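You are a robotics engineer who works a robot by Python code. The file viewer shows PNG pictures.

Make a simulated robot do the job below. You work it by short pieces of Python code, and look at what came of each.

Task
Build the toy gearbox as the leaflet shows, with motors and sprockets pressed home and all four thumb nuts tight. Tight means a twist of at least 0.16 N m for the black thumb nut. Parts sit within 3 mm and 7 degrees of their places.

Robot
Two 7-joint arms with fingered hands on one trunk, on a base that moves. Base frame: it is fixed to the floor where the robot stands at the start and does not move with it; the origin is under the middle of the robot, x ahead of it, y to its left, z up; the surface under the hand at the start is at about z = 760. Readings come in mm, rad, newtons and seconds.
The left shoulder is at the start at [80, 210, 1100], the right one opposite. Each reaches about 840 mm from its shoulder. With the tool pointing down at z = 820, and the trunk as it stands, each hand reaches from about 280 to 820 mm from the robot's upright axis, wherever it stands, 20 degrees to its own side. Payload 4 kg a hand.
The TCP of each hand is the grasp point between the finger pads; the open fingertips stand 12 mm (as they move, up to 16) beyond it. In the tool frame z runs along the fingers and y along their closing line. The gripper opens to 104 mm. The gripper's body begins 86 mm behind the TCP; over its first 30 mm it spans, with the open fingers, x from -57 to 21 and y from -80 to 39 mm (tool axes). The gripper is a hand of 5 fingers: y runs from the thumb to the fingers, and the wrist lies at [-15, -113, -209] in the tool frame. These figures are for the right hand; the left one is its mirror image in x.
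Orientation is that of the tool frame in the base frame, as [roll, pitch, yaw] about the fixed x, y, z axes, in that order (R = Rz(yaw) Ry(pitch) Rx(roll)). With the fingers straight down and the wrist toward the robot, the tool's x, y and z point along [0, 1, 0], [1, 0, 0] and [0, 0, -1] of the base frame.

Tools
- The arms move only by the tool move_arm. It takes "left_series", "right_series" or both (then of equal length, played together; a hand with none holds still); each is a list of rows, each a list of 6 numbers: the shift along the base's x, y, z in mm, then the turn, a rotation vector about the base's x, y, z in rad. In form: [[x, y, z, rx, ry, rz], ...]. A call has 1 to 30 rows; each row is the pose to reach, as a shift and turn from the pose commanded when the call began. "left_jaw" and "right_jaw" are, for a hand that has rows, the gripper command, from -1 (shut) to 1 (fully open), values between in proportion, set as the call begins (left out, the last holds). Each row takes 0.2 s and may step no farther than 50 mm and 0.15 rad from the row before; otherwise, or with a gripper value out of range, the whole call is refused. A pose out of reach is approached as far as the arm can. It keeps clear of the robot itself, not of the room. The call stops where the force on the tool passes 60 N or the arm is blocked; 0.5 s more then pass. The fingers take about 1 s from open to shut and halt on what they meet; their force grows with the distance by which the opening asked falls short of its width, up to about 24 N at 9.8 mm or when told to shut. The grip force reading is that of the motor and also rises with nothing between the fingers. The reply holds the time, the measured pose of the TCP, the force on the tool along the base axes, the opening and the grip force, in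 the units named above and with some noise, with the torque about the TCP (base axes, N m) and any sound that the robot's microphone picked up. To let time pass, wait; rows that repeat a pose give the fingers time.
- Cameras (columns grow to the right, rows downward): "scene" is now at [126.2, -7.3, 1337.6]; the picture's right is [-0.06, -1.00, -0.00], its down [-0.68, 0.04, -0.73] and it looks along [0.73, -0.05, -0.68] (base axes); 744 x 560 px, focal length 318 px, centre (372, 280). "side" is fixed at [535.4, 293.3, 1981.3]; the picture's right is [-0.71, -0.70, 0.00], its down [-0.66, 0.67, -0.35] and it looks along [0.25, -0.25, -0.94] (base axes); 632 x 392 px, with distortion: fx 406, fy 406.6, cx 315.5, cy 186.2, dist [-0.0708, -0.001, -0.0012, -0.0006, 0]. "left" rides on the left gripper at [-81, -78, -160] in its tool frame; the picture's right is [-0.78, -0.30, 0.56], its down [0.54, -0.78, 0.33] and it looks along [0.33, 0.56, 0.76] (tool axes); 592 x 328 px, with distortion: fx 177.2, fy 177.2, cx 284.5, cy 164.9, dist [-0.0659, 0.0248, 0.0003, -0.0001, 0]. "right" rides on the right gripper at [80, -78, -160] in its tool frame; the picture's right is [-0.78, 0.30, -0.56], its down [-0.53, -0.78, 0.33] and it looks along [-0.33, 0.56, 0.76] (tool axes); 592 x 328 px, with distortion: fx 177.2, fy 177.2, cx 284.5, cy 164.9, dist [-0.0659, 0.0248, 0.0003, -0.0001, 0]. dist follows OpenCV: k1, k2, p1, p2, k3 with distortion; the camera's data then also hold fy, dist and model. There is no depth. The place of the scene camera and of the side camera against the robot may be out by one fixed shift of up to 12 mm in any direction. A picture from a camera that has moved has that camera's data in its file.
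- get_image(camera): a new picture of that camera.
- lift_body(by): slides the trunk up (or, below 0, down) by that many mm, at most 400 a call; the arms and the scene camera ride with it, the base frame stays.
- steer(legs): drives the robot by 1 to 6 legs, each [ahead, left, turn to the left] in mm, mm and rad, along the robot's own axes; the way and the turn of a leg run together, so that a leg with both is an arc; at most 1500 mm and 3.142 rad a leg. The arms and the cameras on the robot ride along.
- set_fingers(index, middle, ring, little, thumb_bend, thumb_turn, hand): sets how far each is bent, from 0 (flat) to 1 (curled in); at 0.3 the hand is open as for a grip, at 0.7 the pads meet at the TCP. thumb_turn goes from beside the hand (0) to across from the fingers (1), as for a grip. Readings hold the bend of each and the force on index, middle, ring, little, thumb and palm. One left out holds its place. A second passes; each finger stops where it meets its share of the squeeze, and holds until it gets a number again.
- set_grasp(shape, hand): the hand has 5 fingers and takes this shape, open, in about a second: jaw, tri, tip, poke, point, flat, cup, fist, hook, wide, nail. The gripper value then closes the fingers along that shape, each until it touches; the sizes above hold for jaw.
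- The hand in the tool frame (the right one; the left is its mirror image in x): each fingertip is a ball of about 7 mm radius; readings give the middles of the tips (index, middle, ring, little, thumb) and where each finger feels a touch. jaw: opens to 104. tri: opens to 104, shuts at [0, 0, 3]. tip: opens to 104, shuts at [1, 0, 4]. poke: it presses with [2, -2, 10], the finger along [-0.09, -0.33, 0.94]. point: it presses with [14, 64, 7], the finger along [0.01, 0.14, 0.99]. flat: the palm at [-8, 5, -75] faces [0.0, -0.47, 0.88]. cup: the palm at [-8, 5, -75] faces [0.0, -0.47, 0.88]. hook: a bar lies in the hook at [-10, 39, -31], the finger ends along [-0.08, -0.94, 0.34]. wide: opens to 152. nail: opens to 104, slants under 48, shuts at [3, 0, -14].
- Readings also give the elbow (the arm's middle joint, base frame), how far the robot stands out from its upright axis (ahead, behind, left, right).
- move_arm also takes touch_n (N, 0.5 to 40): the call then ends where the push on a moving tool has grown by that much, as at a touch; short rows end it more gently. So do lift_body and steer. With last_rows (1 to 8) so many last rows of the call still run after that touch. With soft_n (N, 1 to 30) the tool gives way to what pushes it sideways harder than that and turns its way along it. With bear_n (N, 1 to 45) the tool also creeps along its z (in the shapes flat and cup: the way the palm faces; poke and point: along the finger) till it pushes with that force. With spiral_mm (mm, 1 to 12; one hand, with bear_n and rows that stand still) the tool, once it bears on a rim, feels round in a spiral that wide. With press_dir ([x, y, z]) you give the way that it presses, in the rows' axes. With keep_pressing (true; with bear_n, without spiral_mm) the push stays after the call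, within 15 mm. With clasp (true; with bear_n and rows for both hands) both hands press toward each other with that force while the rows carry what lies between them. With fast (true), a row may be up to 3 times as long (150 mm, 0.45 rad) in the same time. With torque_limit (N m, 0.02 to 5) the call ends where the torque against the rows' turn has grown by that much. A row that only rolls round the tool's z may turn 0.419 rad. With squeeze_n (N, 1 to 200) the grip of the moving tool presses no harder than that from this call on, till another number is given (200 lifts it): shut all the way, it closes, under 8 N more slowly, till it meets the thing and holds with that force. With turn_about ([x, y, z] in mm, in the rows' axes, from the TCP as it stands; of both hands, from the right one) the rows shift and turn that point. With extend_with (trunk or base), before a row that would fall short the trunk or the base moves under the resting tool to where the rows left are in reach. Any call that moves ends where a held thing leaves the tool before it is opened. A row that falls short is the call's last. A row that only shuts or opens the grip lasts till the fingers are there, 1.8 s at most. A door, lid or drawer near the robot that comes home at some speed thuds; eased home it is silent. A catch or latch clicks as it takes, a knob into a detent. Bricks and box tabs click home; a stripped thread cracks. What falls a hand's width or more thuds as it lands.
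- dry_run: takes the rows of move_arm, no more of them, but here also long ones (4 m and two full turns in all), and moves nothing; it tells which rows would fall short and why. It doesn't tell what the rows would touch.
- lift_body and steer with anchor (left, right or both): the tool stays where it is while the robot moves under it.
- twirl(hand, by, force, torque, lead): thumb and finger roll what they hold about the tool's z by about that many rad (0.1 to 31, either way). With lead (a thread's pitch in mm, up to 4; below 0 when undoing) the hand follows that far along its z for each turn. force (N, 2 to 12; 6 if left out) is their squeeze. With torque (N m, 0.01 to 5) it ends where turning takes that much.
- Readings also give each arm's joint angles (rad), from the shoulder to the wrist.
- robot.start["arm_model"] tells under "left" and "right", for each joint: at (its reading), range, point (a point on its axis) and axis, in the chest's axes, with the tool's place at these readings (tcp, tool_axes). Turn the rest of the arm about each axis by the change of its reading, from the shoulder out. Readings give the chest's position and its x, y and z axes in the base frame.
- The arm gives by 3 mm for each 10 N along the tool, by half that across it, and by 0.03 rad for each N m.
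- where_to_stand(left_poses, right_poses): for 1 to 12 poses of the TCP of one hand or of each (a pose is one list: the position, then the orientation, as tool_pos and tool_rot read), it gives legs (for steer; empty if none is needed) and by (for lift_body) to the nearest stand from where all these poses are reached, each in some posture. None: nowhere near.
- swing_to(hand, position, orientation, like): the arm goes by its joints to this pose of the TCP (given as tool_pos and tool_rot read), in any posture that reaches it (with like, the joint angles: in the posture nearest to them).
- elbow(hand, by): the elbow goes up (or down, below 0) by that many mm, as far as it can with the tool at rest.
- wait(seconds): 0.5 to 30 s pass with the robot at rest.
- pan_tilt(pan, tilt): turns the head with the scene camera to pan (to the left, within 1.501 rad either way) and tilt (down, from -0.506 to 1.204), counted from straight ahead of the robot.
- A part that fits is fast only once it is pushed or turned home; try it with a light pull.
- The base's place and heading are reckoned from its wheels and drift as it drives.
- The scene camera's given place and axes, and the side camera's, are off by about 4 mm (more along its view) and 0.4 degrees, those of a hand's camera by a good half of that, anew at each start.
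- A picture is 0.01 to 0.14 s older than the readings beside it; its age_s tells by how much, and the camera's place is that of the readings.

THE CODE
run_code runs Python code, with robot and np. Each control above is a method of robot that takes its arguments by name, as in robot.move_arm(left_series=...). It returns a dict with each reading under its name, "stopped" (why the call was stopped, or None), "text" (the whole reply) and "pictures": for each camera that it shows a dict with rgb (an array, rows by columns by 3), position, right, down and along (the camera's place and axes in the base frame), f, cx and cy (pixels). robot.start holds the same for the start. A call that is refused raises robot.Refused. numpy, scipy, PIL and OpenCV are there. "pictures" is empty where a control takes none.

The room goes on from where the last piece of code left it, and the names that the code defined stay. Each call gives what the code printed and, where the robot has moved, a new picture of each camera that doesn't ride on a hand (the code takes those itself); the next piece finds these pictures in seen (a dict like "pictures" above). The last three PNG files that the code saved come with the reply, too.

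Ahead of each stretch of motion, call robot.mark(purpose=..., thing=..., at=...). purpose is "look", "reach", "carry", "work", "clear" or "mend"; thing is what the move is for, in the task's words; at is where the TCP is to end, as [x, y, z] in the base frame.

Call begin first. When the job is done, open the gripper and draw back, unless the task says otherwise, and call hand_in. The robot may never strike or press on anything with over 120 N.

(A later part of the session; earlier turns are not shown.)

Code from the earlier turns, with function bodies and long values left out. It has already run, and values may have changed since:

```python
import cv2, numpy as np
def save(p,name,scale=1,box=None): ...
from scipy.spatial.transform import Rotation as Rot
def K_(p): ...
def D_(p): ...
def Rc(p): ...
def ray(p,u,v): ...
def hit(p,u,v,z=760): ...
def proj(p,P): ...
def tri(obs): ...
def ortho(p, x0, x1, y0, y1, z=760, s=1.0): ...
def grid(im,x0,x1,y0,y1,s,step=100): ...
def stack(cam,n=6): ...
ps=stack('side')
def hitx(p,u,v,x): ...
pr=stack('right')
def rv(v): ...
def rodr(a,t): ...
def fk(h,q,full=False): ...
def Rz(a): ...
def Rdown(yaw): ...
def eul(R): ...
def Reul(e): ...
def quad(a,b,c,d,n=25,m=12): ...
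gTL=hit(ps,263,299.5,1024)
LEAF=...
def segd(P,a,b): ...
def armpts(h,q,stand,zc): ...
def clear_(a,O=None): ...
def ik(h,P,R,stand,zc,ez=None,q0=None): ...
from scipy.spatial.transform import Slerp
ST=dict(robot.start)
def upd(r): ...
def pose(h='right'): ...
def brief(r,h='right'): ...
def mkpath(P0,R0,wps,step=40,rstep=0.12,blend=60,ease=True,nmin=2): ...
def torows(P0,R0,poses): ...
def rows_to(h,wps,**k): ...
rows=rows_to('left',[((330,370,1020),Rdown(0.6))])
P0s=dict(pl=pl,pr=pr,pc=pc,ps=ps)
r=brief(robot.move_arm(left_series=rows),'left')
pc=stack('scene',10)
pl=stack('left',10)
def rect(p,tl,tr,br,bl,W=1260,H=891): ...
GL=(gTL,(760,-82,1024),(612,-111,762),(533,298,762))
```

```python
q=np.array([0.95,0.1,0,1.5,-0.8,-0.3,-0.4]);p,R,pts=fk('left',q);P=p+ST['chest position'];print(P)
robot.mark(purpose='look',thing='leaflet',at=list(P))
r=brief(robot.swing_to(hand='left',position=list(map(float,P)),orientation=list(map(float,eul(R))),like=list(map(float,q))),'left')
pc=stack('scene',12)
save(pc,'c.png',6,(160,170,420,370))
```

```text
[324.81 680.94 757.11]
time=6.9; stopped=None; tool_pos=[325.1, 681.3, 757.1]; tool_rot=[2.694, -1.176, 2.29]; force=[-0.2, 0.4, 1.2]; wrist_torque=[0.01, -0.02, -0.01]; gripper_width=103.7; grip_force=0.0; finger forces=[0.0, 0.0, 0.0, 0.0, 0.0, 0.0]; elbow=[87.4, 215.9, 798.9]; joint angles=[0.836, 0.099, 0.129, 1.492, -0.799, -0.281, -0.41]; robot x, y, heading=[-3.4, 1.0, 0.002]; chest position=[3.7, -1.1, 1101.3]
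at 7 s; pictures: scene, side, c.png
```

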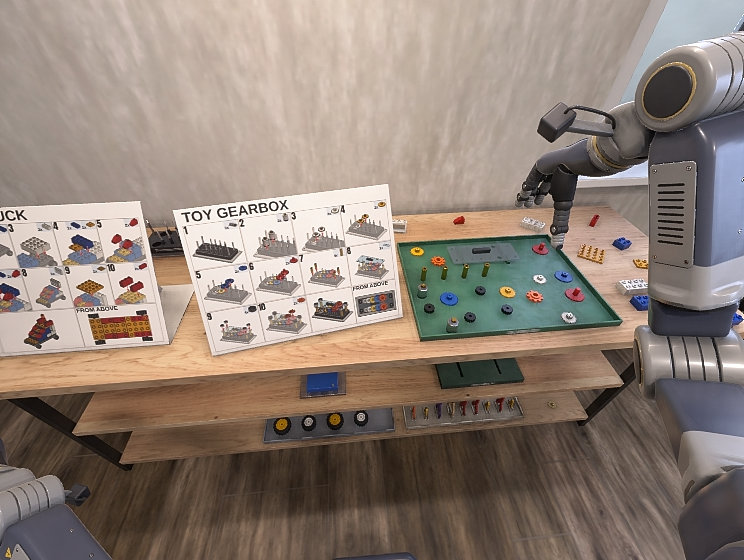

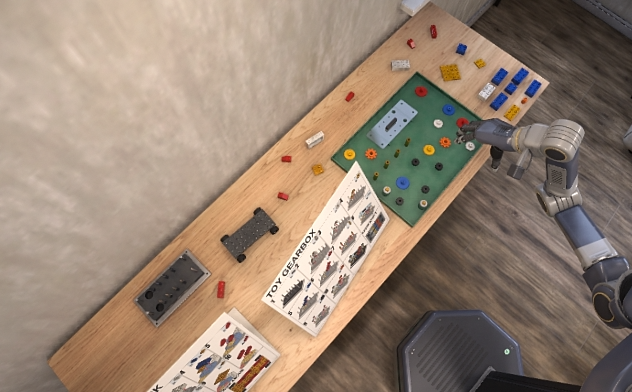

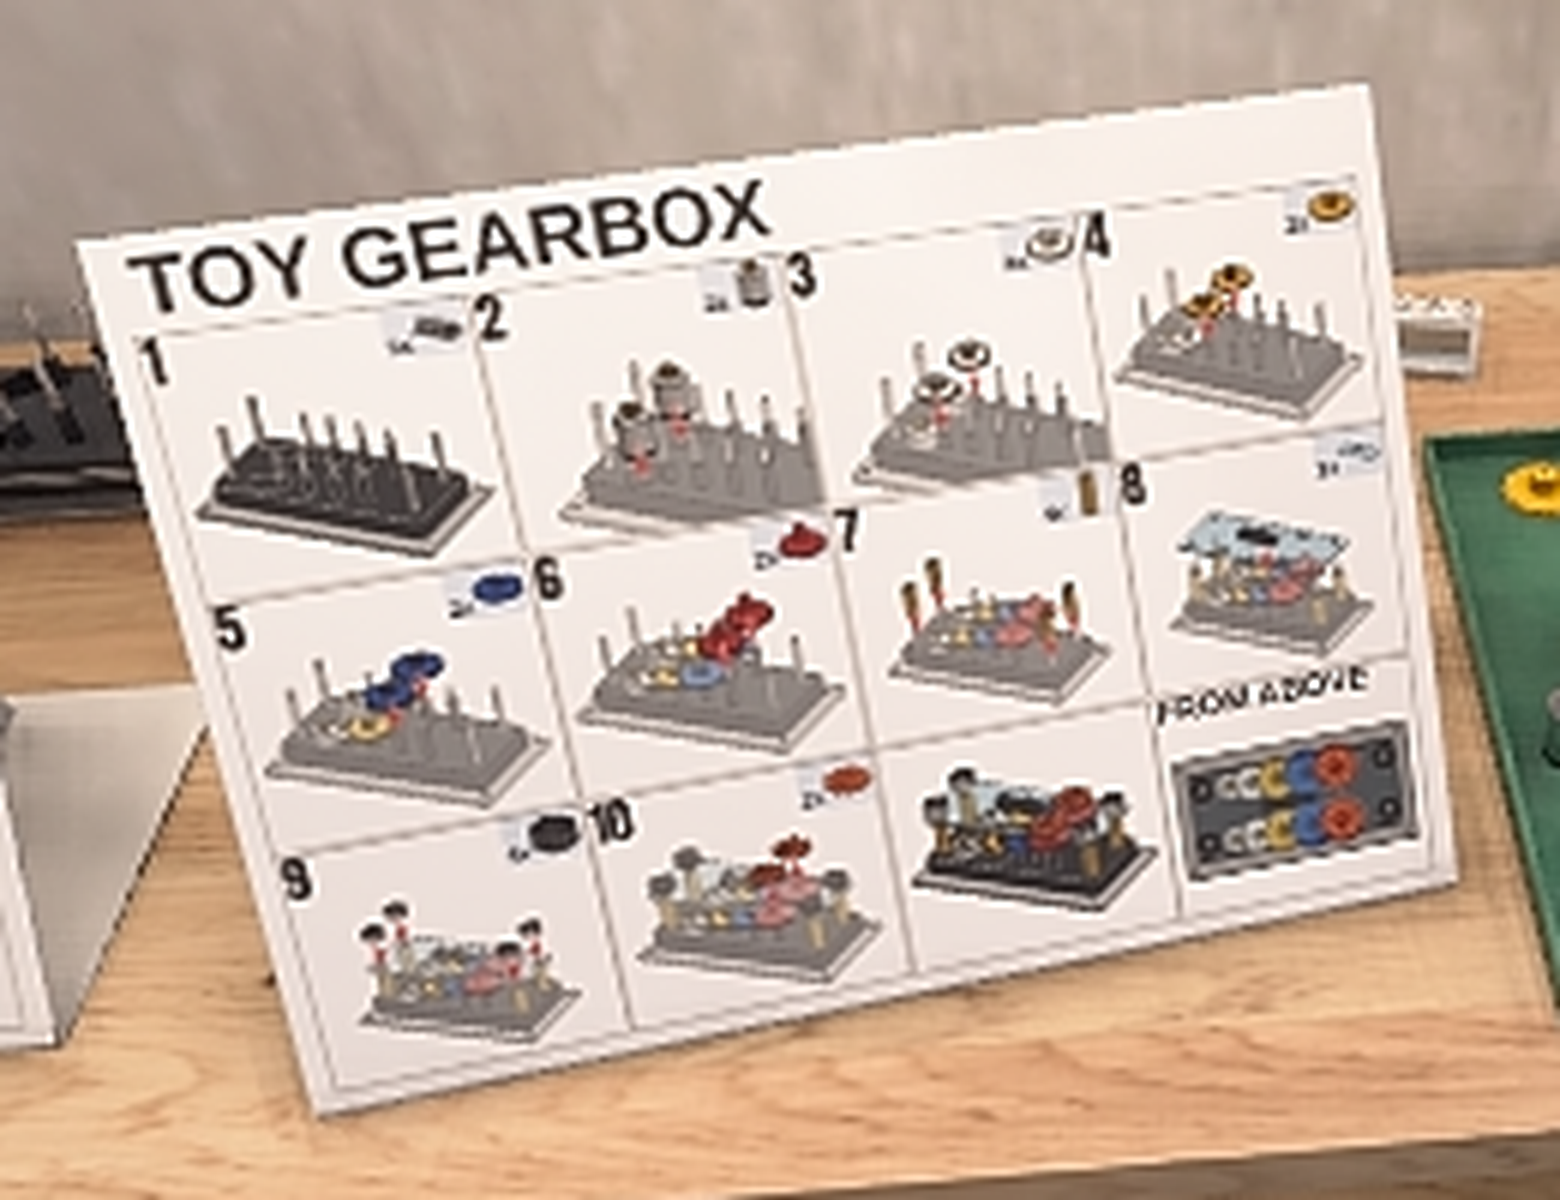

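```python
ps=stack('side',12); pr=stack('right',12)
P0s.update(pc2=pc,ps2=ps,pr2=pr)
for z in (200,250,300): print(z,[hit(ps,u,v,z)[:2] for u,v in [(397,349),(427,311),(483,309),(521,344)]])
# pixel coordinates read off the zoomed pictures (scene x4 from 380,210 ; side x4 from 230,60; right x2)
def zc_(u,v): return (380+u/4-0.5,210+v/4-0.5)
def zs_(u,v): return (230+u/4-0.5,60+v/4-0.5)
def zr_(u,v): return (u/2-0.5,v/2-0.5)
px=dict(mA=((172,301),(630,516),(392,287)),mB=((294,438),(775,571),(374,386)),y1=((149,153),(481,374),(464,222)),y2=((510,316),(797,355),(528,384)),
b1=((276,343),(694,488),(428,335)),b2=((738,251),(877,194),None),w1=((638,266),(834,251),(588,393)),w2=((758,419),(963,341),None),r1=((649,133),(769,120),None),r2=((790,316),(934,244),None),
k1=((232,199),(565,373),(477,263)),k2=((618,341),(861,327),(555,417)),n1=((196,388),(680,563),(370,329)),n2=((359,423),(782,514),(422,392)),n3=((401,317),(742,407),(487,356)),n4=((508,393),(836,424),(494,414)),
s1=((177,235),(586,457),(428,261)),s2=((260,229),(630,410),(465,286)),s3=((344,222),(672,366),(499,308)),s4=((429,217),(714,321),(532,328)))
TP={}
for n,(a,b,c) in px.items():
    obs=[(P0s['pc'],*zc_(*a)),(P0s['ps'],*zs_(*b))]+([(P0s['pr'],*zr_(*c))] if c else [])
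    X,res=tri(obs);TP[n]=X;print(n,X,res, hit(P0s['pr'],*zr_(*c),X[2]) if c else '')
for stand in [(245,420,0.785),(245,330,0.785)]:
 for zc in (1250,1300):
  for dz in (200,150,100):
    for yaw in (0.5,0.8):
      out=[]
      for P in [(905,560,795),(955,560,795),(900,415,815),(965,590,815)]:
        q,e=ik('right',P,Rdown(yaw),stand,zc,ez=zc-dz)
        a=armpts('right',q,stand,zc);c=clear_(a)
        out.append(f"e{e:.0f} c{min(c.values()):.0f}{min(c,key=c.get)} ez{a['E'][2]:.0f} j6{q[5]:.1f}")
      print(stand,zc,yaw,out)
```

```text
200 [array([258.26,  94.46]), array([ 266.43, -109.72]), array([  95.52, -284.06]), array([-112.54, -282.42])]
250 [array([266.04, 100.04]), array([273.98, -98.41]), array([ 107.87, -267.86]), array([ -94.35, -266.26])]
300 [array([273.81, 105.62]), array([281.53, -87.1 ]), array([ 120.22, -251.65]), array([ -76.17, -250.1 ])]
mA [ 673.93 -161.48  806.87] [array([-1. , -1.8]), array([0.1, 2.8]), array([3.7, 1.2])] [ 671.46 -153.55  806.87]
mB [ 564.89 -207.95  804.68] [array([-1.7, -1.8]), array([0.4, 2.7]), array([4.2, 0.8])] [ 562.35 -199.96  804.68]
y1 [ 844.31 -178.46  784.15] [array([-0.8, -0.3]), array([-0. ,  2.4]), array([3. , 0.2])] [ 837.84 -171.5   784.15]
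y2 [ 674.16 -379.5   774.04] [array([-1.3,  0. ]), array([-0.3,  2. ]), array([3. , 0.2])] [ 669.78 -370.72  774.04]
b1 [ 656.95 -225.69  781.29] [array([-0.9, -1.1]), array([-0. ,  2.5]), array([3.2, 0.5])] [ 653.62 -218.51  781.29]
b2 [ 725.11 -557.19  773.25] [array([-0.2,  0.1]), array([ 0.1, -0.1])] 
w1 [ 714.89 -481.26  771.6 ] [array([-1.5,  0.6]), array([-0.4,  1.4]), array([2.6, 0.2])] [ 710.54 -471.76  771.6 ]
w2 [ 586.66 -500.    767.37] [array([-0.2,  0. ]), array([ 0.1, -0.1])] 
r1 [ 835.18 -539.56  789.48] [array([-0.8,  0.2]), array([ 0.5, -0.4])] 
r2 [ 658.95 -552.42  777.29] [array([-1.1,  0.2]), array([ 0.6, -0.4])] 
k1 [ 797.63 -228.74  778.5 ] [array([-1. , -0.7]), array([-0.2,  2.6]), array([3.1, 0.5])] [ 792.63 -220.41  778.5 ]
k2 [ 653.27 -441.83  767.79] [array([-1.4,  0.3]), array([-0.4,  1.8]), array([3. , 0.2])] [ 649.14 -432.25  767.79]
n1 [ 623.23 -168.49  784.98] [array([-1.2, -2.1]), array([0.1, 2.7]), array([3.7, 1.3])] [ 621.6  -160.38  784.98]
n2 [ 591.2  -257.02  781.55] [array([-1.4, -1.3]), array([0.2, 3. ]), array([4.2, 0.3])] [ 587.12 -248.18  781.55]
n3 [ 675.28 -307.69  779.22] [array([-1.7, -0.7]), array([-0.2,  2.4]), array([3.5, 0.8])] [ 671.91 -298.22  779.22]
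n4 [ 611.05 -352.41  775.51] [array([-1.9, -0.5]), array([-0.1,  2.4]), array([3.7, 0.5])] [ 607.37 -342.55  775.51]
s1 [ 731.76 -174.93  807.5 ] [array([-1. , -1.3]), array([-0. ,  2.4]), array([3. , 1.1])] [ 729.32 -167.63  807.5 ]
s2 [ 734.12 -230.06  805.4 ] [array([-0.8, -0.7]), array([-0.1,  2.3]), array([3. , 0.4])] [ 730.02 -223.05  805.4 ]
s3 [ 735.84 -284.29  804.96] [array([-1.2, -0.1]), array([-0. ,  1.9]), array([3. , 0.2])] [ 730.94 -276.9   804.96]
s4 [ 738.78 -340.65  803.15] [array([-1.6,  0.1]), array([-0.1,  1.6]), array([2.8, 0.4])] [ 734.65 -332.5   803.15]
(245, 420, 0.785) 1250 0.5 ['e0 c-31fore ez1050 j6-0.8', 'e0 c-27fore ez1050 j6-0.8', 'e0 c-35fore ez1050 j6-0.8', 'e0 c-27up ez1050 j6-0.8']
(245, 420, 0.785) 1250 0.8 ['e0 c-31fore ez1050 j6-0.7', 'e0 c-26fore ez1050 j6-0.7', 'e0 c-34fore ez1050 j6-0.8', 'e0 c-27up ez1050 j6-0.8']
(245, 420, 0.785) 1250 0.5 ['e0 c6fore ez1100 j6-0.7', 'e0 c21up ez1100 j6-0.6', 'e0 c-6fore ez1100 j6-0.7', 'e0 c23up ez1100 j6-0.7']
(245, 420, 0.785) 1250 0.8 ['e0 c16fore ez1100 j6-0.6', 'e0 c21up ez1100 j6-0.6', 'e0 c-4fore ez1100 j6-0.6', 'e0 c23up ez1100 j6-0.6']
(245, 420, 0.785) 1250 0.5 ['e0 c22fore ez1150 j6-0.6', 'e0 c48fore ez1150 j6-0.5', 'e0 c23fore ez1150 j6-0.5', 'e0 c55fore ez1150 j6-0.6']
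(245, 420, 0.785) 1250 0.8 ['e0 c38fore ez1150 j6-0.4', 'e0 c63fore ez1150 j6-0.4', 'e0 c27fore ez1150 j6-0.5', 'e0 c65fore ez1150 j6-0.5']
(245, 420, 0.785) 1300 0.5 ['e0 c-8fore ez1100 j6-0.7', 'e0 c9fore ez1100 j6-0.6', 'e0 c-9fore ez1100 j6-0.6', 'e0 c8fore ez1100 j6-0.7']
(245, 420, 0.785) 1300 0.8 ['e0 c8fore ez1100 j6-0.6', 'e0 c17fore ez1100 j6-0.6', 'e0 c-6fore ez1100 j6-0.7', 'e0 c16fore ez1100 j6-0.6']
(245, 420, 0.785) 1300 0.5 ['e0 c15fore ez1150 j6-0.6', 'e0 c38fore ez1150 j6-0.5', 'e0 c19fore ez1150 j6-0.5', 'e0 c45fore ez1150 j6-0.5']
(245, 420, 0.785) 1300 0.8 ['e0 c30fore ez1150 j6-0.4', 'e0 c51fore ez1150 j6-0.4', 'e0 c24fore ez1150 j6-0.5', 'e0 c54fore ez1150 j6-0.5']
(245, 420, 0.785) 1300 0.5 ['e0 c33fore ez1200 j6-0.5', 'e0 c61fore ez1200 j6-0.3', 'e0 c44wr ez1200 j6-0.4', 'e0 c73fore ez1200 j6-0.4']
(245, 420, 0.785) 1300 0.8 ['e0 c46fore ez1200 j6-0.2', 'e0 c73fore ez1200 j6-0.2', 'e0 c53fore ez1200 j6-0.3', 'e0 c82fore ez1200 j6-0.3']
(245, 330, 0.785) 1250 0.5 ['e0 c-28fore ez1050 j6-0.8', 'e0 c-26fore ez1050 j6-0.8', 'e0 c-32fore ez1050 j6-0.9', 'e0 c-22fore ez1050 j6-0.8']
(245, 330, 0.785) 1250 0.8 ['e0 c-28fore ez1050 j6-0.7', 'e0 c-26fore ez1050 j6-0.7', 'e0 c-31fore ez1050 j6-0.8', 'e0 c-20up ez1050 j6-0.8']
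(245, 330, 0.785) 1250 0.5 ['e0 c13fore ez1100 j6-0.7', 'e0 c23up ez1100 j6-0.7', 'e0 c1fore ez1100 j6-0.7', 'e0 c23up ez1100 j6-0.7']
(245, 330, 0.785) 1250 0.8 ['e0 c21up ez1100 j6-0.6', 'e0 c22up ez1100 j6-0.6', 'e0 c3fore ez1100 j6-0.6', 'e0 c23up ez1100 j6-0.6']
(245, 330, 0.785) 1250 0.5 ['e0 c26fore ez1150 j6-0.6', 'e0 c50fore ez1150 j6-0.5', 'e0 c34fore ez1150 j6-0.6', 'e0 c54fore ez1150 j6-0.6']
(245, 330, 0.785) 1250 0.8 ['e0 c44fore ez1150 j6-0.5', 'e0 c66fore ez1150 j6-0.4', 'e0 c37fore ez1150 j6-0.5', 'e0 c65fore ez1150 j6-0.5']
(245, 330, 0.785) 1300 0.5 ['e0 c-3fore ez1100 j6-0.7', 'e0 c8fore ez1100 j6-0.6', 'e0 c-4fore ez1100 j6-0.7', 'e0 c-1fore ez1100 j6-0.6']
(245, 330, 0.785) 1300 0.8 ['e0 c11fore ez1100 j6-0.6', 'e0 c17fore ez1100 j6-0.6', 'e0 c-2fore ez1100 j6-0.6', 'e0 c8fore ez1109 j6-0.6']
(245, 330, 0.785) 1300 0.5 ['e0 c18fore ez1150 j6-0.6', 'e0 c38fore ez1150 j6-0.5', 'e0 c29fore ez1150 j6-0.6', 'e0 c41fore ez1150 j6-0.5']
(245, 330, 0.785) 1300 0.8 ['e0 c35fore ez1150 j6-0.4', 'e0 c52fore ez1150 j6-0.4', 'e0 c32fore ez1150 j6-0.5', 'e0 c49fore ez1150 j6-0.5']
(245, 330, 0.785) 1300 0.5 ['e0 c33fore ez1200 j6-0.5', 'e0 c58fore ez1200 j6-0.3', 'e0 c44wr ez1200 j6-0.5', 'e0 c67fore ez1200 j6-0.4']
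(245, 330, 0.785) 1300 0.8 ['e0 c48fore ez1200 j6-0.3', 'e0 c69fore ez1200 j6-0.3', 'e0 c60cam ez1200 j6-0.3', 'e0 c75fore ez1200 j6-0.4']
at 7 s; pictures: none, as the robot has not moved
```

```python
def odo(): return np.array(ST['robot x, y, heading'],float)
def leg_to(x,y,th):
    o=odo();d=Rz(-o[2])[:2,:2]@(np.array([x,y])-o[:2]);t=th-o[2]
    if abs(t)>1e-4:
        V=np.array([[np.sin(t)/t,-(1-np.cos(t))/t],[(1-np.cos(t))/t,np.sin(t)/t]]);d=np.linalg.solve(V,d)
    return [float(d[0]),float(d[1]),float(t)]
robot.mark(purpose='reach',thing='motor',at=[672,-156,790])
r=brief(robot.lift_body(by=190))
lg=leg_to(240,-260,0.785);print(lg)
r=brief(robot.steer(legs=[lg]));print(r['stands out'])
pr=stack('right',8);save(pr,'r.png',2)
```

```text
time=9.8; stopped=None; tool_pos=[540.8, -288.1, 1249.9]; tool_rot=[-3.141, 0.0, 1.571]; force=[-0.9, -0.5, -0.4]; wrist_torque=[-0.02, 0.01, -0.01]; gripper_width=103.4; grip_force=0.1; finger forces=[0.0, 0.1, 0.1, 0.1, 0.1, 0.0]; elbow=[311.0, -379.3, 1195.4]; joint angles=[0.607, 1.311, -0.449, 1.566, 0.712, -2.014, 0.25]; robot x, y, heading=[-3.4, 1.0, 0.002]; chest position=[3.5, 1.1, 1288.1]
[127.96816690550507, -343.07476080354553, 0.783]
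time=12.4; stopped=None; tool_pos=[830.2, -94.0, 1251.4]; tool_rot=[-3.141, -0.002, 2.33]; force=[0.5, 0.0, 0.6]; wrist_torque=[0.02, -0.03, 0.0]; gripper_width=103.4; grip_force=0.0; finger forces=[0.1, 0.0, 0.1, 0.1, 0.0, 0.0]; elbow=[727.4, -322.5, 1197.0]; joint angles=[0.607, 1.312, -0.447, 1.566, 0.712, -2.016, 0.25]; robot x, y, heading=[238.6, -257.8, 0.761]; chest position=[241.0, -255.6, 1287.9]
[617.0, 270.0, 719.0, 448.0]
at 12 s; pictures: scene, side, r.png
```

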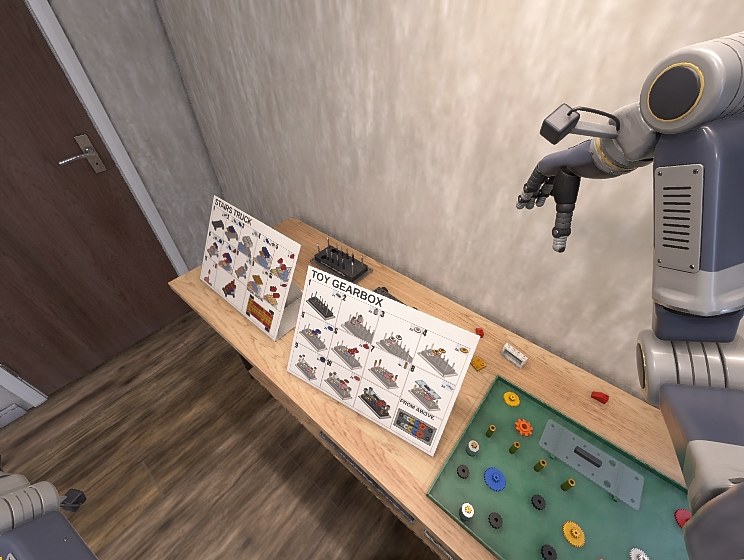

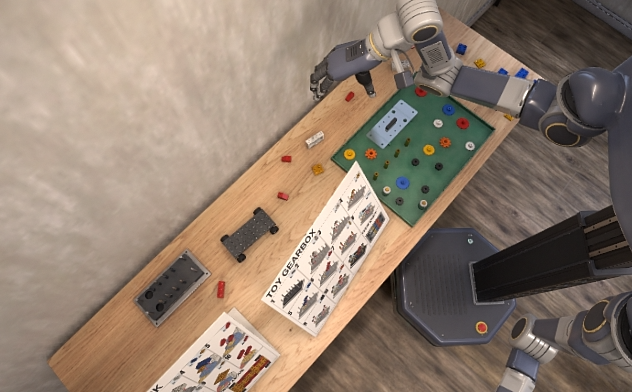

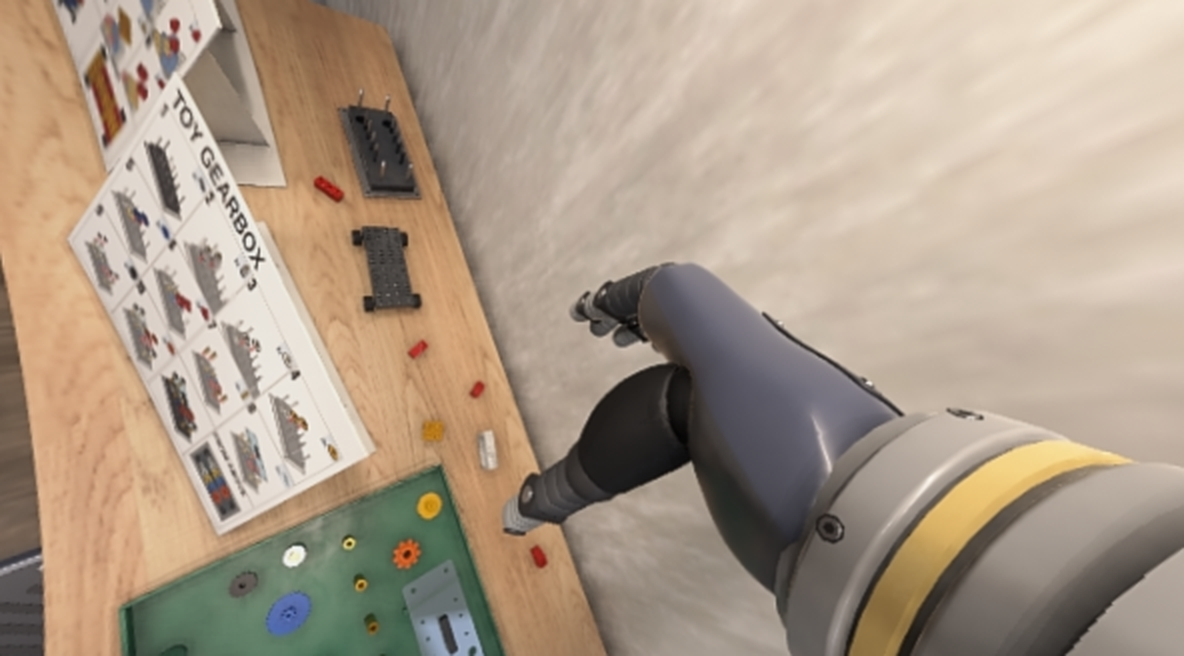

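```python
VIEWS=[]
def snap(cam='right',n=6,keep=True,tag=''):
    ps_=[robot.get_image(camera=cam)['pictures'][cam] for _ in range(n)]
    p=dict(ps_[0]); p['rgb']=np.mean([q['rgb'].astype(np.float32) for q in ps_],0).round().astype(np.uint8)
    p['poses']=np.array([np.r_[q['position'],q['right'],q['down'],q['along']] for q in ps_])
    m=p['poses'].mean(0);p['position']=m[:3];U,_,Vt=np.linalg.svd(m[3:].reshape(3,3));Rm=U@Vt;p['right'],p['down'],p['along']=Rm
    p['odo']=odo();p['tool']=pose();p['tips']=np.array(ST['right_fingertips']);p['tag']=tag;p['cam']=cam
    if keep: VIEWS.append(p)
    return p
def jac(h,q):
    p,R,pts,axs=fk(h,q,True);return np.vstack([np.cross(axs,p-pts).T,axs.T*300]),p,R
def track(poses,q=None,stand=None,zc=None):
    q=np.array(ST['right_joint angles'] if q is None else q,float);c=np.array(ST['chest position']);stand=(c[0],c[1],odo()[2]) if stand is None else stand;zc=c[2] if zc is None else zc
    out=[];Rs=Rz(stand[2]);o=np.array([stand[0],stand[1],zc])
    for P,R in poses:
        for it in range(12):
            J,p,Rr=jac('right',q);e=np.r_[Rs.T@(P-o)-p,300*Rot.from_matrix(Rs.T@R@Rr.T).as_rotvec()]
            q=q+0.6*J.T@np.linalg.solve(J@J.T+25*np.eye(6),e)
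        out.append((q.copy(),armpts('right',q,stand,zc)))
    return out
HB=np.array([[x,y,z] for x in(-58,-17,24) for y,z in[(-80,-116),(39,-116),(-80,-86),(39,-86),(45,-45),(-55,-45)]]+[[0,35,10],[0,-35,10]],float)
def pathcheck(poses,O=None,**k):
    O=LEAF if O is None else O
    tr=track(poses,**k);res=[]
    for (P,R),(q,a) in zip(poses,tr):
        c=clear_(a,O);hp=HB@R.T+P;c['box']=np.linalg.norm(O[None]-hp[:,None],axis=2).min()
        res.append((min(c.values()),min(c,key=c.get)))
    i=int(np.argmin([x[0] for x in res]))
    return f"minclear {res[i][0]:.0f} {res[i][1]} row {i}/{len(poses)}; end q {tr[-1][0]} elbow {tr[-1][1]['E']}"
v0=snap(tag='hi0');c0=snap('scene',tag='hi0');print(v0['poses'].std(0))
P0,R0=pose();poses=mkpath(P0,R0,[((690,-200,1060),None),((672,-170,900),Rdown(0.2))],step=42,blend=90)
print(pathcheck(poses))
robot.mark(purpose='reach',thing='motor',at=[672,-156,790])
r=brief(robot.set_grasp(shape='tip',hand='right'));print(r['right_fingertips'])
r=brief(robot.move_arm(right_series=torows(P0,R0,poses),right_jaw=-0.15));print(r['right_fingertips'])
v1=snap(tag='mA900');save(v1,'r.png',2.5);save(c0,'c.png',4,(290,220,700,560))
```

```text
[0. 0. 0. 0. 0. 0. 0. 0. 0. 0. 0. 0.]
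minclear 47 box row 11/12; end q [ 1.05 -0.45 -0.88  2.11 -0.51 -1.17  0.27] elbow [ 301.82 -327.26 1023.08]
time=13.3; stopped=None; tool_pos=[832.6, -93.7, 1250.6]; tool_rot=[-3.14, -0.004, 2.33]; force=[0.3, -0.5, 0.7]; wrist_torque=[0.02, -0.05, 0.04]; gripper_width=103.4; grip_force=0.1; finger forces=[0.0, 0.0, 0.1, 0.0, 0.1, 0.0]; elbow=[727.4, -322.5, 1197.0]; joint angles=[0.606, 1.312, -0.447, 1.566, 0.712, -2.014, 0.25]; robot x, y, heading=[238.8, -258.0, 0.761]; chest position=[243.7, -255.4, 1288.2]
[[0.9, 57.7, 2.7], [-8.8, -3.7, -41.9], [-24.8, -7.5, -50.0], [-35.7, -9.3, -56.3], [-0.5, -59.1, 1.6]]
time=16.8; stopped=None; tool_pos=[674.5, -170.8, 901.7]; tool_rot=[3.14, 0.001, 1.77]; force=[0.0, 0.6, 0.5]; wrist_torque=[-0.02, -0.01, 0.02]; gripper_width=43.9; grip_force=0.1; finger forces=[0.0, 0.0, 0.0, 0.0, 0.0, 0.0]; elbow=[587.8, -506.8, 1072.8]; joint angles=[1.475, 0.731, -2.147, 2.11, -0.044, -1.536, 1.407]; robot x, y, heading=[238.8, -257.9, 0.761]; chest position=[242.8, -257.6, 1288.2]
  >> right joints allow a turn about the tool's z of: [0.698, -1.396]
[[-0.5, 28.5, 4.5], [-8.9, -3.8, -46.3], [-25.7, -6.9, -54.9], [-36.4, -7.2, -62.5], [-0.4, -29.2, 3.4]]
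at 17 s; pictures: scene, side, r.png, c.png
```

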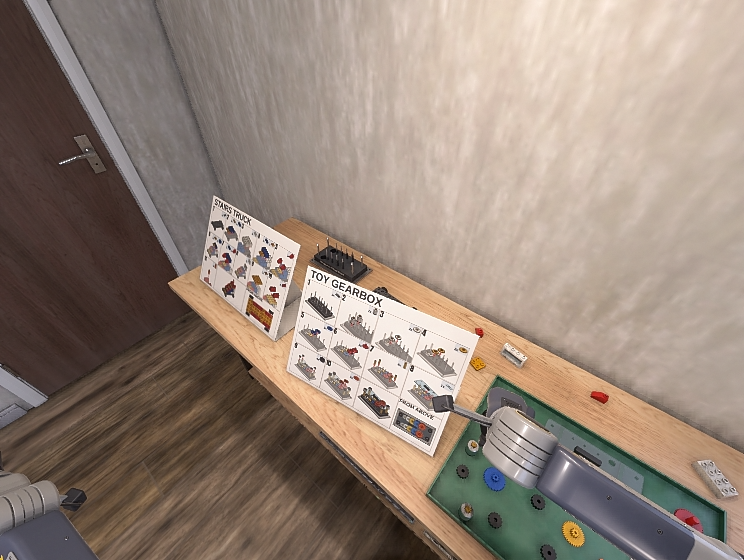

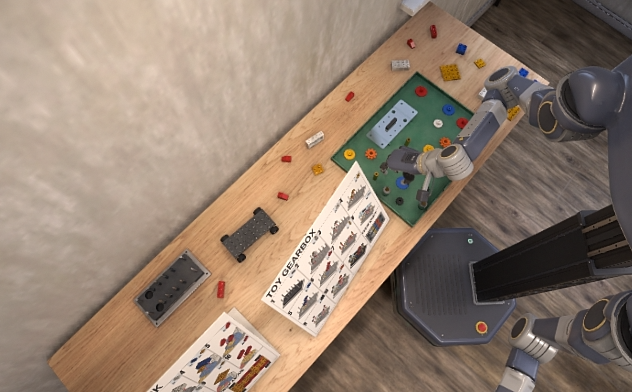

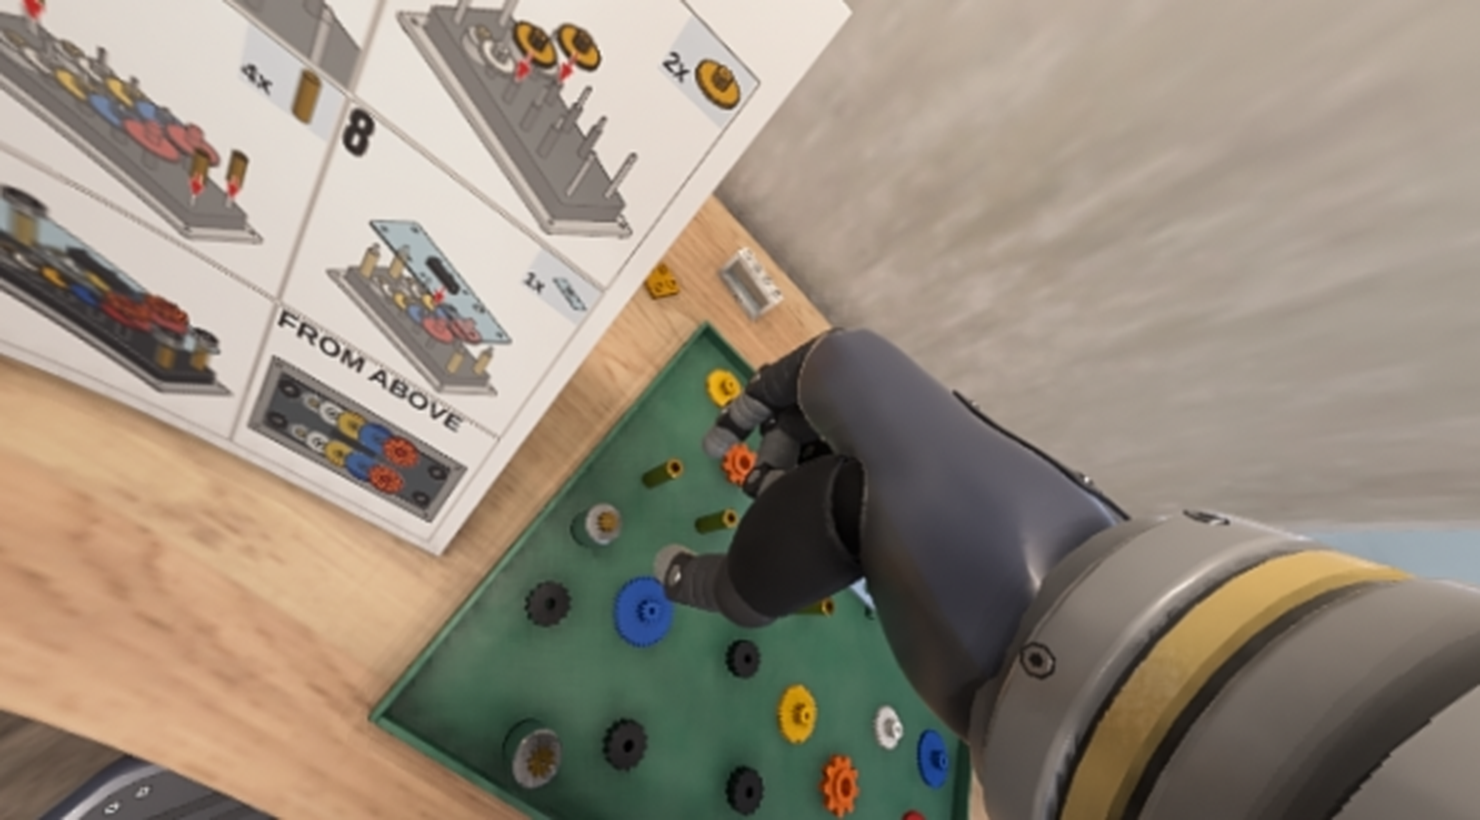

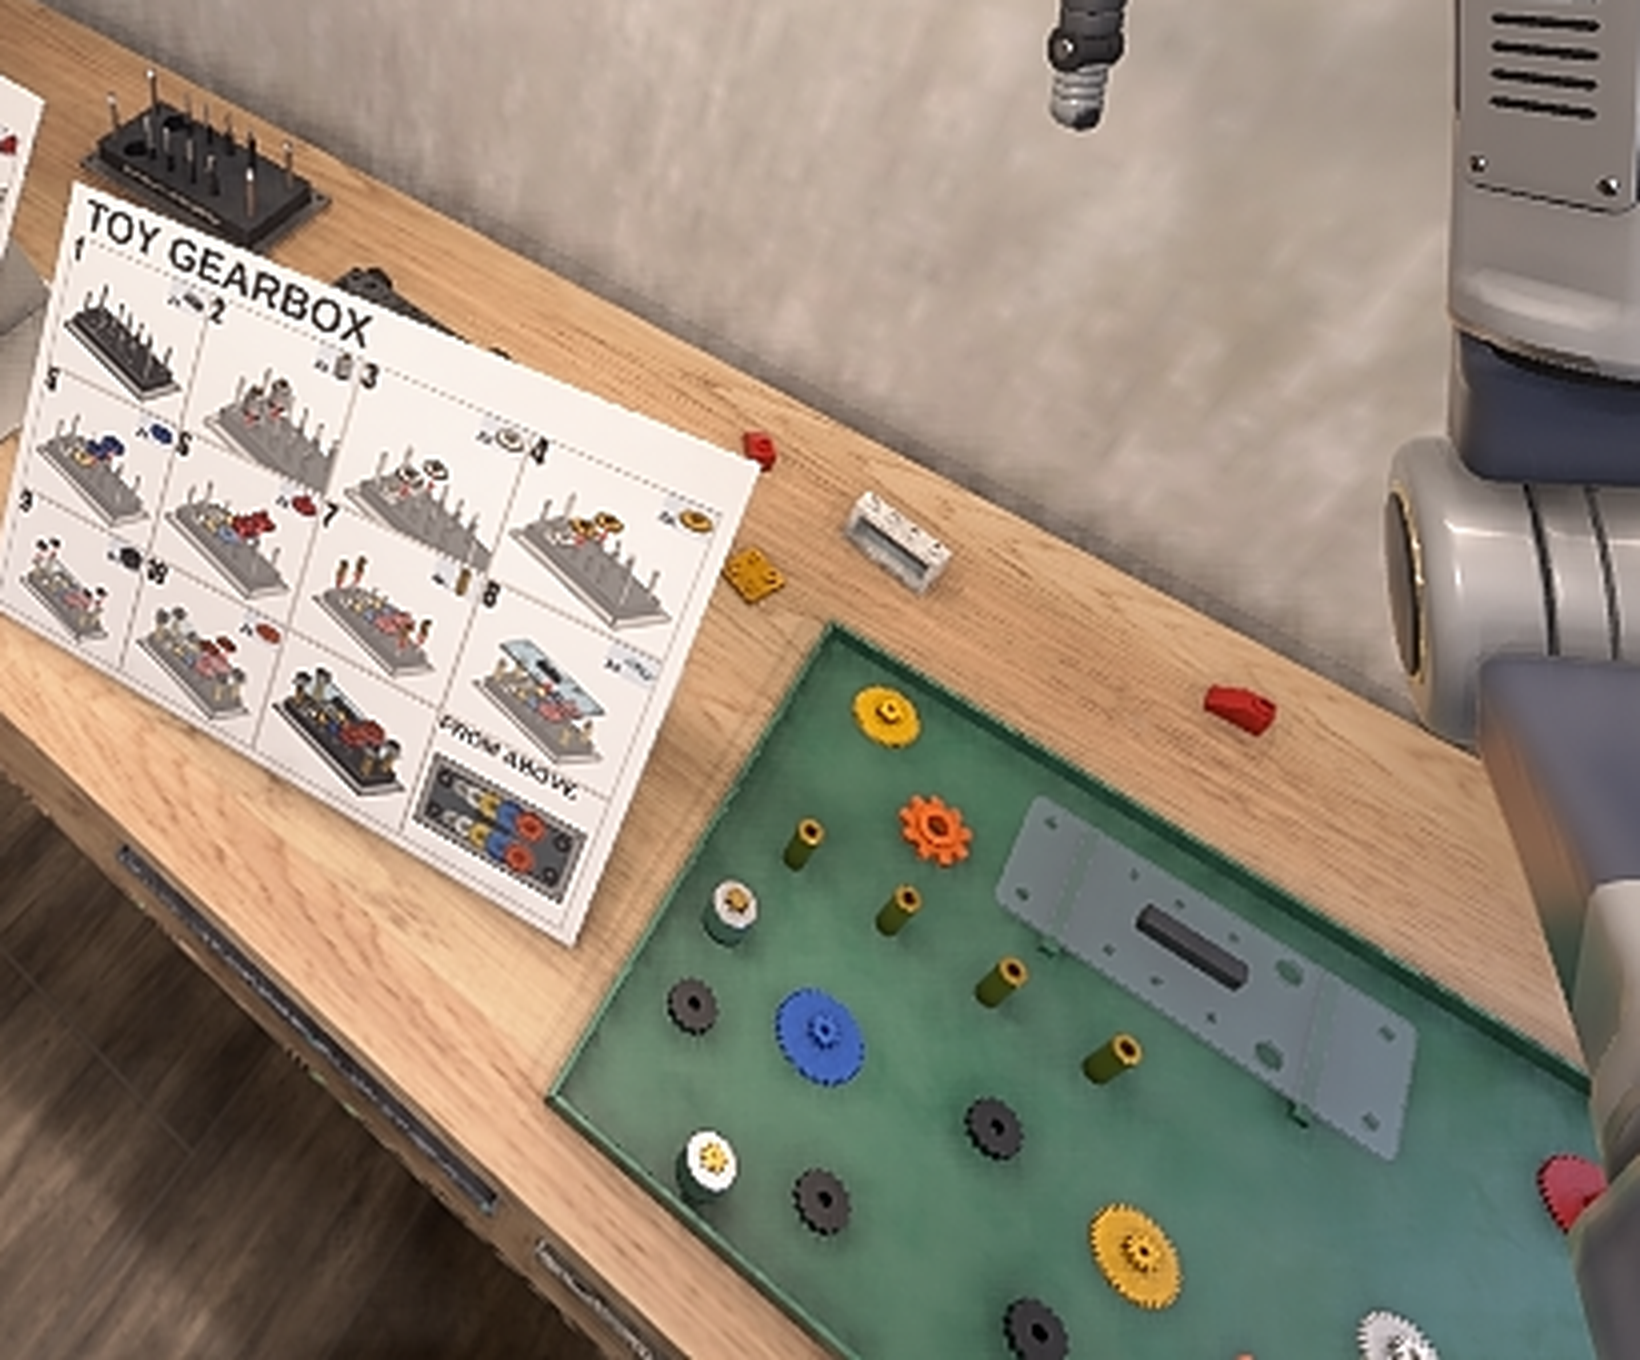

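```python
from scipy import ndimage as ndi
from scipy.optimize import minimize
def rays_roi(p,u0,v0,w,h,ss=3):
    us=u0+(np.arange(w*ss)+0.5)/ss-0.5;vs=v0+(np.arange(h*ss)+0.5)/ss-0.5
    U,V=np.meshgrid(us,vs);xy=cv2.undistortPointsIter(np.stack([U.ravel(),V.ravel()],1)[:,None,:],K_(p),D_(p),None,None,(3,30,1e-8))[:,0,:]
    return np.c_[xy,np.ones(len(xy))]   # camera frame
def cast_cyls(o,d,cyls):
    """cyls: list of (cx,cy,r,z0,z1,[ring radii],labelbase). returns t,label,cos,sin; top face rings labelled base+1+k, side base"""
    n=len(d);tb=np.full(n,1e9);lab=np.zeros(n,int);cs=np.zeros(n);sn=np.zeros(n)
    a=d[:,0]**2+d[:,1]**2+1e-12
    for (cx,cy,r,z0,z1,rings,L) in cyls:
        ox,oy=o[0]-cx,o[1]-cy
        t=(z1-o[2])/d[:,2];rr=np.hypot(ox+t*d[:,0],oy+t*d[:,1]);m=(rr<r)&(t<tb)&(t>0)
        tb[m]=t[m];lab[m]=L+1+sum((rr[m]<x).astype(int) for x in rings);cs[m]=0;sn[m]=0
        b=ox*d[:,0]+oy*d[:,1];disc=b*b-a*(ox*ox+oy*oy-r*r);t=(-b-np.sqrt(np.maximum(disc,0)))/a;z=o[2]+t*d[:,2]
        m=(disc>0)&(z>z0)&(z<z1)&(t<tb)&(t>0);tb[m]=t[m];lab[m]=L
        nx=(ox+t[m]*d[m,0])/r;ny=(oy+t[m]*d[m,1])/r;nn=np.hypot(ox,oy);sn[m]=(ox*ny-oy*nx)/nn;cs[m]=1
    return tb,lab,cs,sn
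class ROI:
    def __init__(s,p,C,rad,ss=4,sig=None,mask=None):
        s.p=p;uv=proj(p,[np.array(C)+rad*np.array(e) for e in np.vstack([np.eye(3),-np.eye(3),[[.7,.7,0],[-.7,.7,0],[.7,-.7,0],[-.7,-.7,0]]])])
        H,W=p['rgb'].shape[:2];u0,v0=np.maximum(np.floor(uv.min(0)).astype(int)-1,0);u1,v1=np.minimum(np.ceil(uv.max(0)).astype(int)+2,[W,H])
        s.u0,s.v0,s.w,s.h,s.ss=u0,v0,u1-u0,v1-v0,ss;s.dc=rays_roi(p,u0,v0,s.w,s.h,ss);s.img=p['rgb'][v0:v1,u0:u1].astype(float)
        s.sig=sig if sig else (0.75 if p.get('cam')=='right' else 0.45)
        s.m=np.ones((s.h,s.w)) if mask is None else mask[v0:v1,u0:u1].astype(float)
        s.w_=s.m.copy()
    def down(s,a):
        a=a.reshape(s.h,s.ss,s.w,s.ss).mean((1,3),dtype=np.float32);return cv2.GaussianBlur(a,(0,0),s.sig,borderType=cv2.BORDER_REPLICATE)
    def resid(s,cyls,C,Rp=None,ret=False,bgord=2):
        o=np.array(s.p['position'])-C;d=s.dc@Rc(s.p)
        if Rp is not None: o=Rp.T@o;d=d@Rp
        t,lab,cs,sn=cast_cyls(o,d,cyls);cols=[];bg=s.down((lab==0).astype(np.float32))
        X,Y=np.meshgrid(np.linspace(-1,1,s.w),np.linspace(-1,1,s.h))
        cols+=[bg,bg*X,bg*Y]+([bg*X*X,bg*Y*Y,bg*X*Y] if bgord>1 else [])
        for L in np.unique(lab):
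            if L==0: continue
            m=(lab==L).astype(np.float32);cols.append(s.down(m))
            if L%10==0: cols+=[s.down(m*sn),s.down(m*sn*sn)]
        A=np.stack([c.ravel() for c in cols],1).astype(float);w=s.w_.ravel()[:,None];y=s.img.reshape(-1,3)
        Aw=A*w;co=np.linalg.solve(Aw.T@Aw+1e-3*np.eye(A.shape[1]),Aw.T@(y*w));syn=A@co
        if ret: return syn.reshape(s.h,s.w,3)
        return ((syn-y)*w).ravel()
def circ(C,r,z,Rp=None,n=48):
    t=np.linspace(0,2*np.pi,n);Q=np.c_[r*np.cos(t),r*np.sin(t),np.full(n,z)]
    return (Q if Rp is None else Q@Rp.T)+C
def show(items,name,S=8,H=None):
    ims=[]
    for roi,cyls,C,Rp in items:
        S_=S if H is None else H/roi.h
        rs=lambda a:cv2.resize(np.clip(a,0,255).astype(np.uint8),None,fx=S_,fy=S_,interpolation=cv2.INTER_CUBIC)
        a=rs(roi.img);b=a.copy();c=rs(roi.resid(cyls,C,Rp,True)*(0.4+0.6*(roi.m[...,None]>0)))
        for (cx,cy,r,z0,z1,rings,L) in cyls:
            off=np.array([cx,cy,0]) if Rp is None else Rp@np.array([cx,cy,0])
            for rr,z in [(r,z0),(r,z1)]+[(x,z1) for x in rings]:
                uv=(proj(roi.p,circ(C+off,rr,z,Rp))-[roi.u0,roi.v0]+0.5)*S_-0.5
                cv2.polylines(b,[np.round(uv*16).astype(np.int32)],True,(255,0,255),1,cv2.LINE_AA,4)
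        ims.append(np.vstack([a,b,c]))
    Hh=max(i.shape[0] for i in ims);save(np.hstack([np.pad(i,((0,Hh-i.shape[0]),(0,4),(0,0))) for i in ims]),name)
def lsq(f,x0,step,nfev=15):
    x=np.array(x0,float);step=np.broadcast_to(np.array(step,float),x.shape);r=f(x);lam=1e-3
    for it in range(nfev):
        J=np.stack([(f(x+e*s_)-f(x-e*s_))/2 for e,s_ in zip(np.eye(len(x)),step)],1);H=J.T@J;g=J.T@r;ok=False
        for k in range(6):
            dx=-np.linalg.solve(H+lam*np.diag(np.diag(H))+1e-9*np.eye(len(x)),g);dx=dx/max(1,np.abs(dx).max()/8);rn=f(x+dx*step)
            if rn@rn<r@r: x=x+dx*step;r=rn;lam/=3;ok=True;break
            lam=lam*5+1e-3
        if not ok or np.abs(dx).max()<0.05: break
    return x,np.sqrt(np.mean(r**2))
def motor(r=11,h=26,rp=5.5,hp=7): return [(0,0,r,0,h,[],10),(0,0,rp,h,h+hp,[],20)]
mA,_=tri([(v1,603/2.5-.5,522/2.5-.5),(c0,290+736/4-.5,220+900/4-.5),(v0,294/2-.5,555/2-.5)]);print(mA,_)
mB,_=tri([(v1,541/2.5-.5,761/2.5-.5),(c0,290+713/4-.5,220+1158/4-.5)]);print(mB,_)
items=[]
for X in (mA,mB):
    rois=[ROI(p,X-[0,0,14],26) for p in (v1,c0)]
    f=lambda x:np.concatenate([roi.resid(motor(*x[3:7]),np.array([x[0]+(x[7] if i else 0),x[1]+(x[8] if i else 0),x[2]-x[4]-x[6]])) for i,roi in enumerate(rois)])
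    f2=lambda x:f(np.r_[x[:2],X[2],x[2:]])
    x,e=lsq(f2,[X[0],X[1],11,26,5.5,7,0,0],0.3);print(x,e)
    x=np.r_[x[:2],X[2],x[2:]]
    items+=[(roi,motor(*x[3:7]),np.array([x[0]+(x[7] if i else 0),x[1]+(x[8] if i else 0),x[2]-x[4]-x[6]]),None) for i,roi in enumerate(rois)]
show(items,'f.png',H=280)
a=robot.get_image(camera='right')['pictures']['right'];b=robot.get_image(camera='right')['pictures']['right'];print(np.std(a['rgb'].astype(float)-b['rgb']))
P,R=pose();print(R.T@(v1['position']-P),Rc(v1)@R)
```

```text
[ 676.57 -169.31  787.19] [array([2.4, 1.9]), array([-4.5, -1.6]), array([1.8, 1.1])]
[ 563.23 -219.77  780.42] [array([ 4.9, -1.1]), array([-3.2,  0.2])]
[ 677.48 -166.32   11.7    31.23    7.21    5.78    2.81  -12.84] 12.662507894772654
[ 558.55 -224.28   13.46   33.79   11.32    2.49    8.59   -0.37] 17.93736111297216
3.8960208556394607
[  81.7   -77.79 -158.91] [[-0.78  0.3  -0.56]
 [-0.53 -0.78  0.33]
 [-0.33  0.56  0.76]]
at 17 s; pictures: f.png
```

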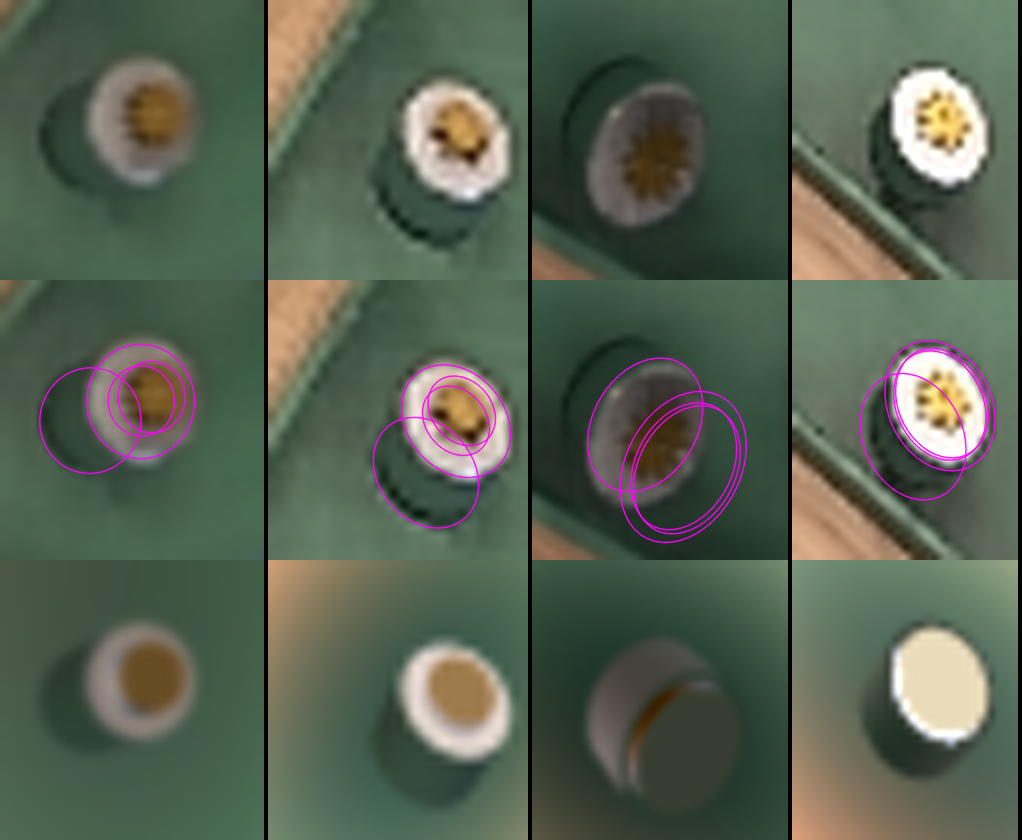

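```python
print(hit(v1,603/2.5-.5,522/2.5-.5,797),tri([(v1,603/2.5-.5,522/2.5-.5),(P0s['pr'],392/2-.5,287/2-.5)]))
for v in (v0,v1): P,R=v['tool'];print(R.T@(v['position']-P))
r=brief(robot.move_arm(right_series=rows_to('right',[((674,-163,828),Rdown(0.2))],step=30)));print(r['right_fingertips'])
v2=snap(n=10,tag='mA830');save(v2,'r.png',5,(150,100,450,328))
P,R=v2['tool'];print(R.T@(v2['position']-P),v2['position'])
save(v1,'r1.png',5,(140,120,420,328))
```

```text
[ 672.98 -162.24  797.  ] (array([ 662.85, -156.06,  825.02]), [array([-0.3,  0.2]), array([ 0.2, -0.1])])
[  81.49  -77.06 -159.79]
[  81.7   -77.79 -158.91]
time=18.3; stopped=None; tool_pos=[673.9, -162.9, 824.8]; tool_rot=[3.14, 0.001, 1.77]; force=[-0.7, -0.9, 0.0]; wrist_torque=[0.01, -0.02, -0.03]; gripper_width=43.9; grip_force=0.0; finger forces=[0.0, 0.0, 0.1, 0.1, 0.1, 0.1]; elbow=[582.3, -499.2, 1061.6]; joint angles=[1.485, 0.681, -2.288, 1.883, -0.157, -1.346, 1.531]; robot x, y, heading=[238.8, -257.9, 0.761]; chest position=[242.8, -257.5, 1288.2]
  >> right joints allow a turn about the tool's z of: [0.698, -6.283]
[[-0.5, 28.5, 4.5], [-8.9, -3.8, -46.3], [-25.7, -6.9, -54.9], [-36.4, -7.2, -62.5], [-0.4, -29.2, 3.4]]
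[  81.45  -78.55 -159.61] [580.5 -98.5 984.2]
at 18 s; pictures: scene, side, r.png, r1.png
```

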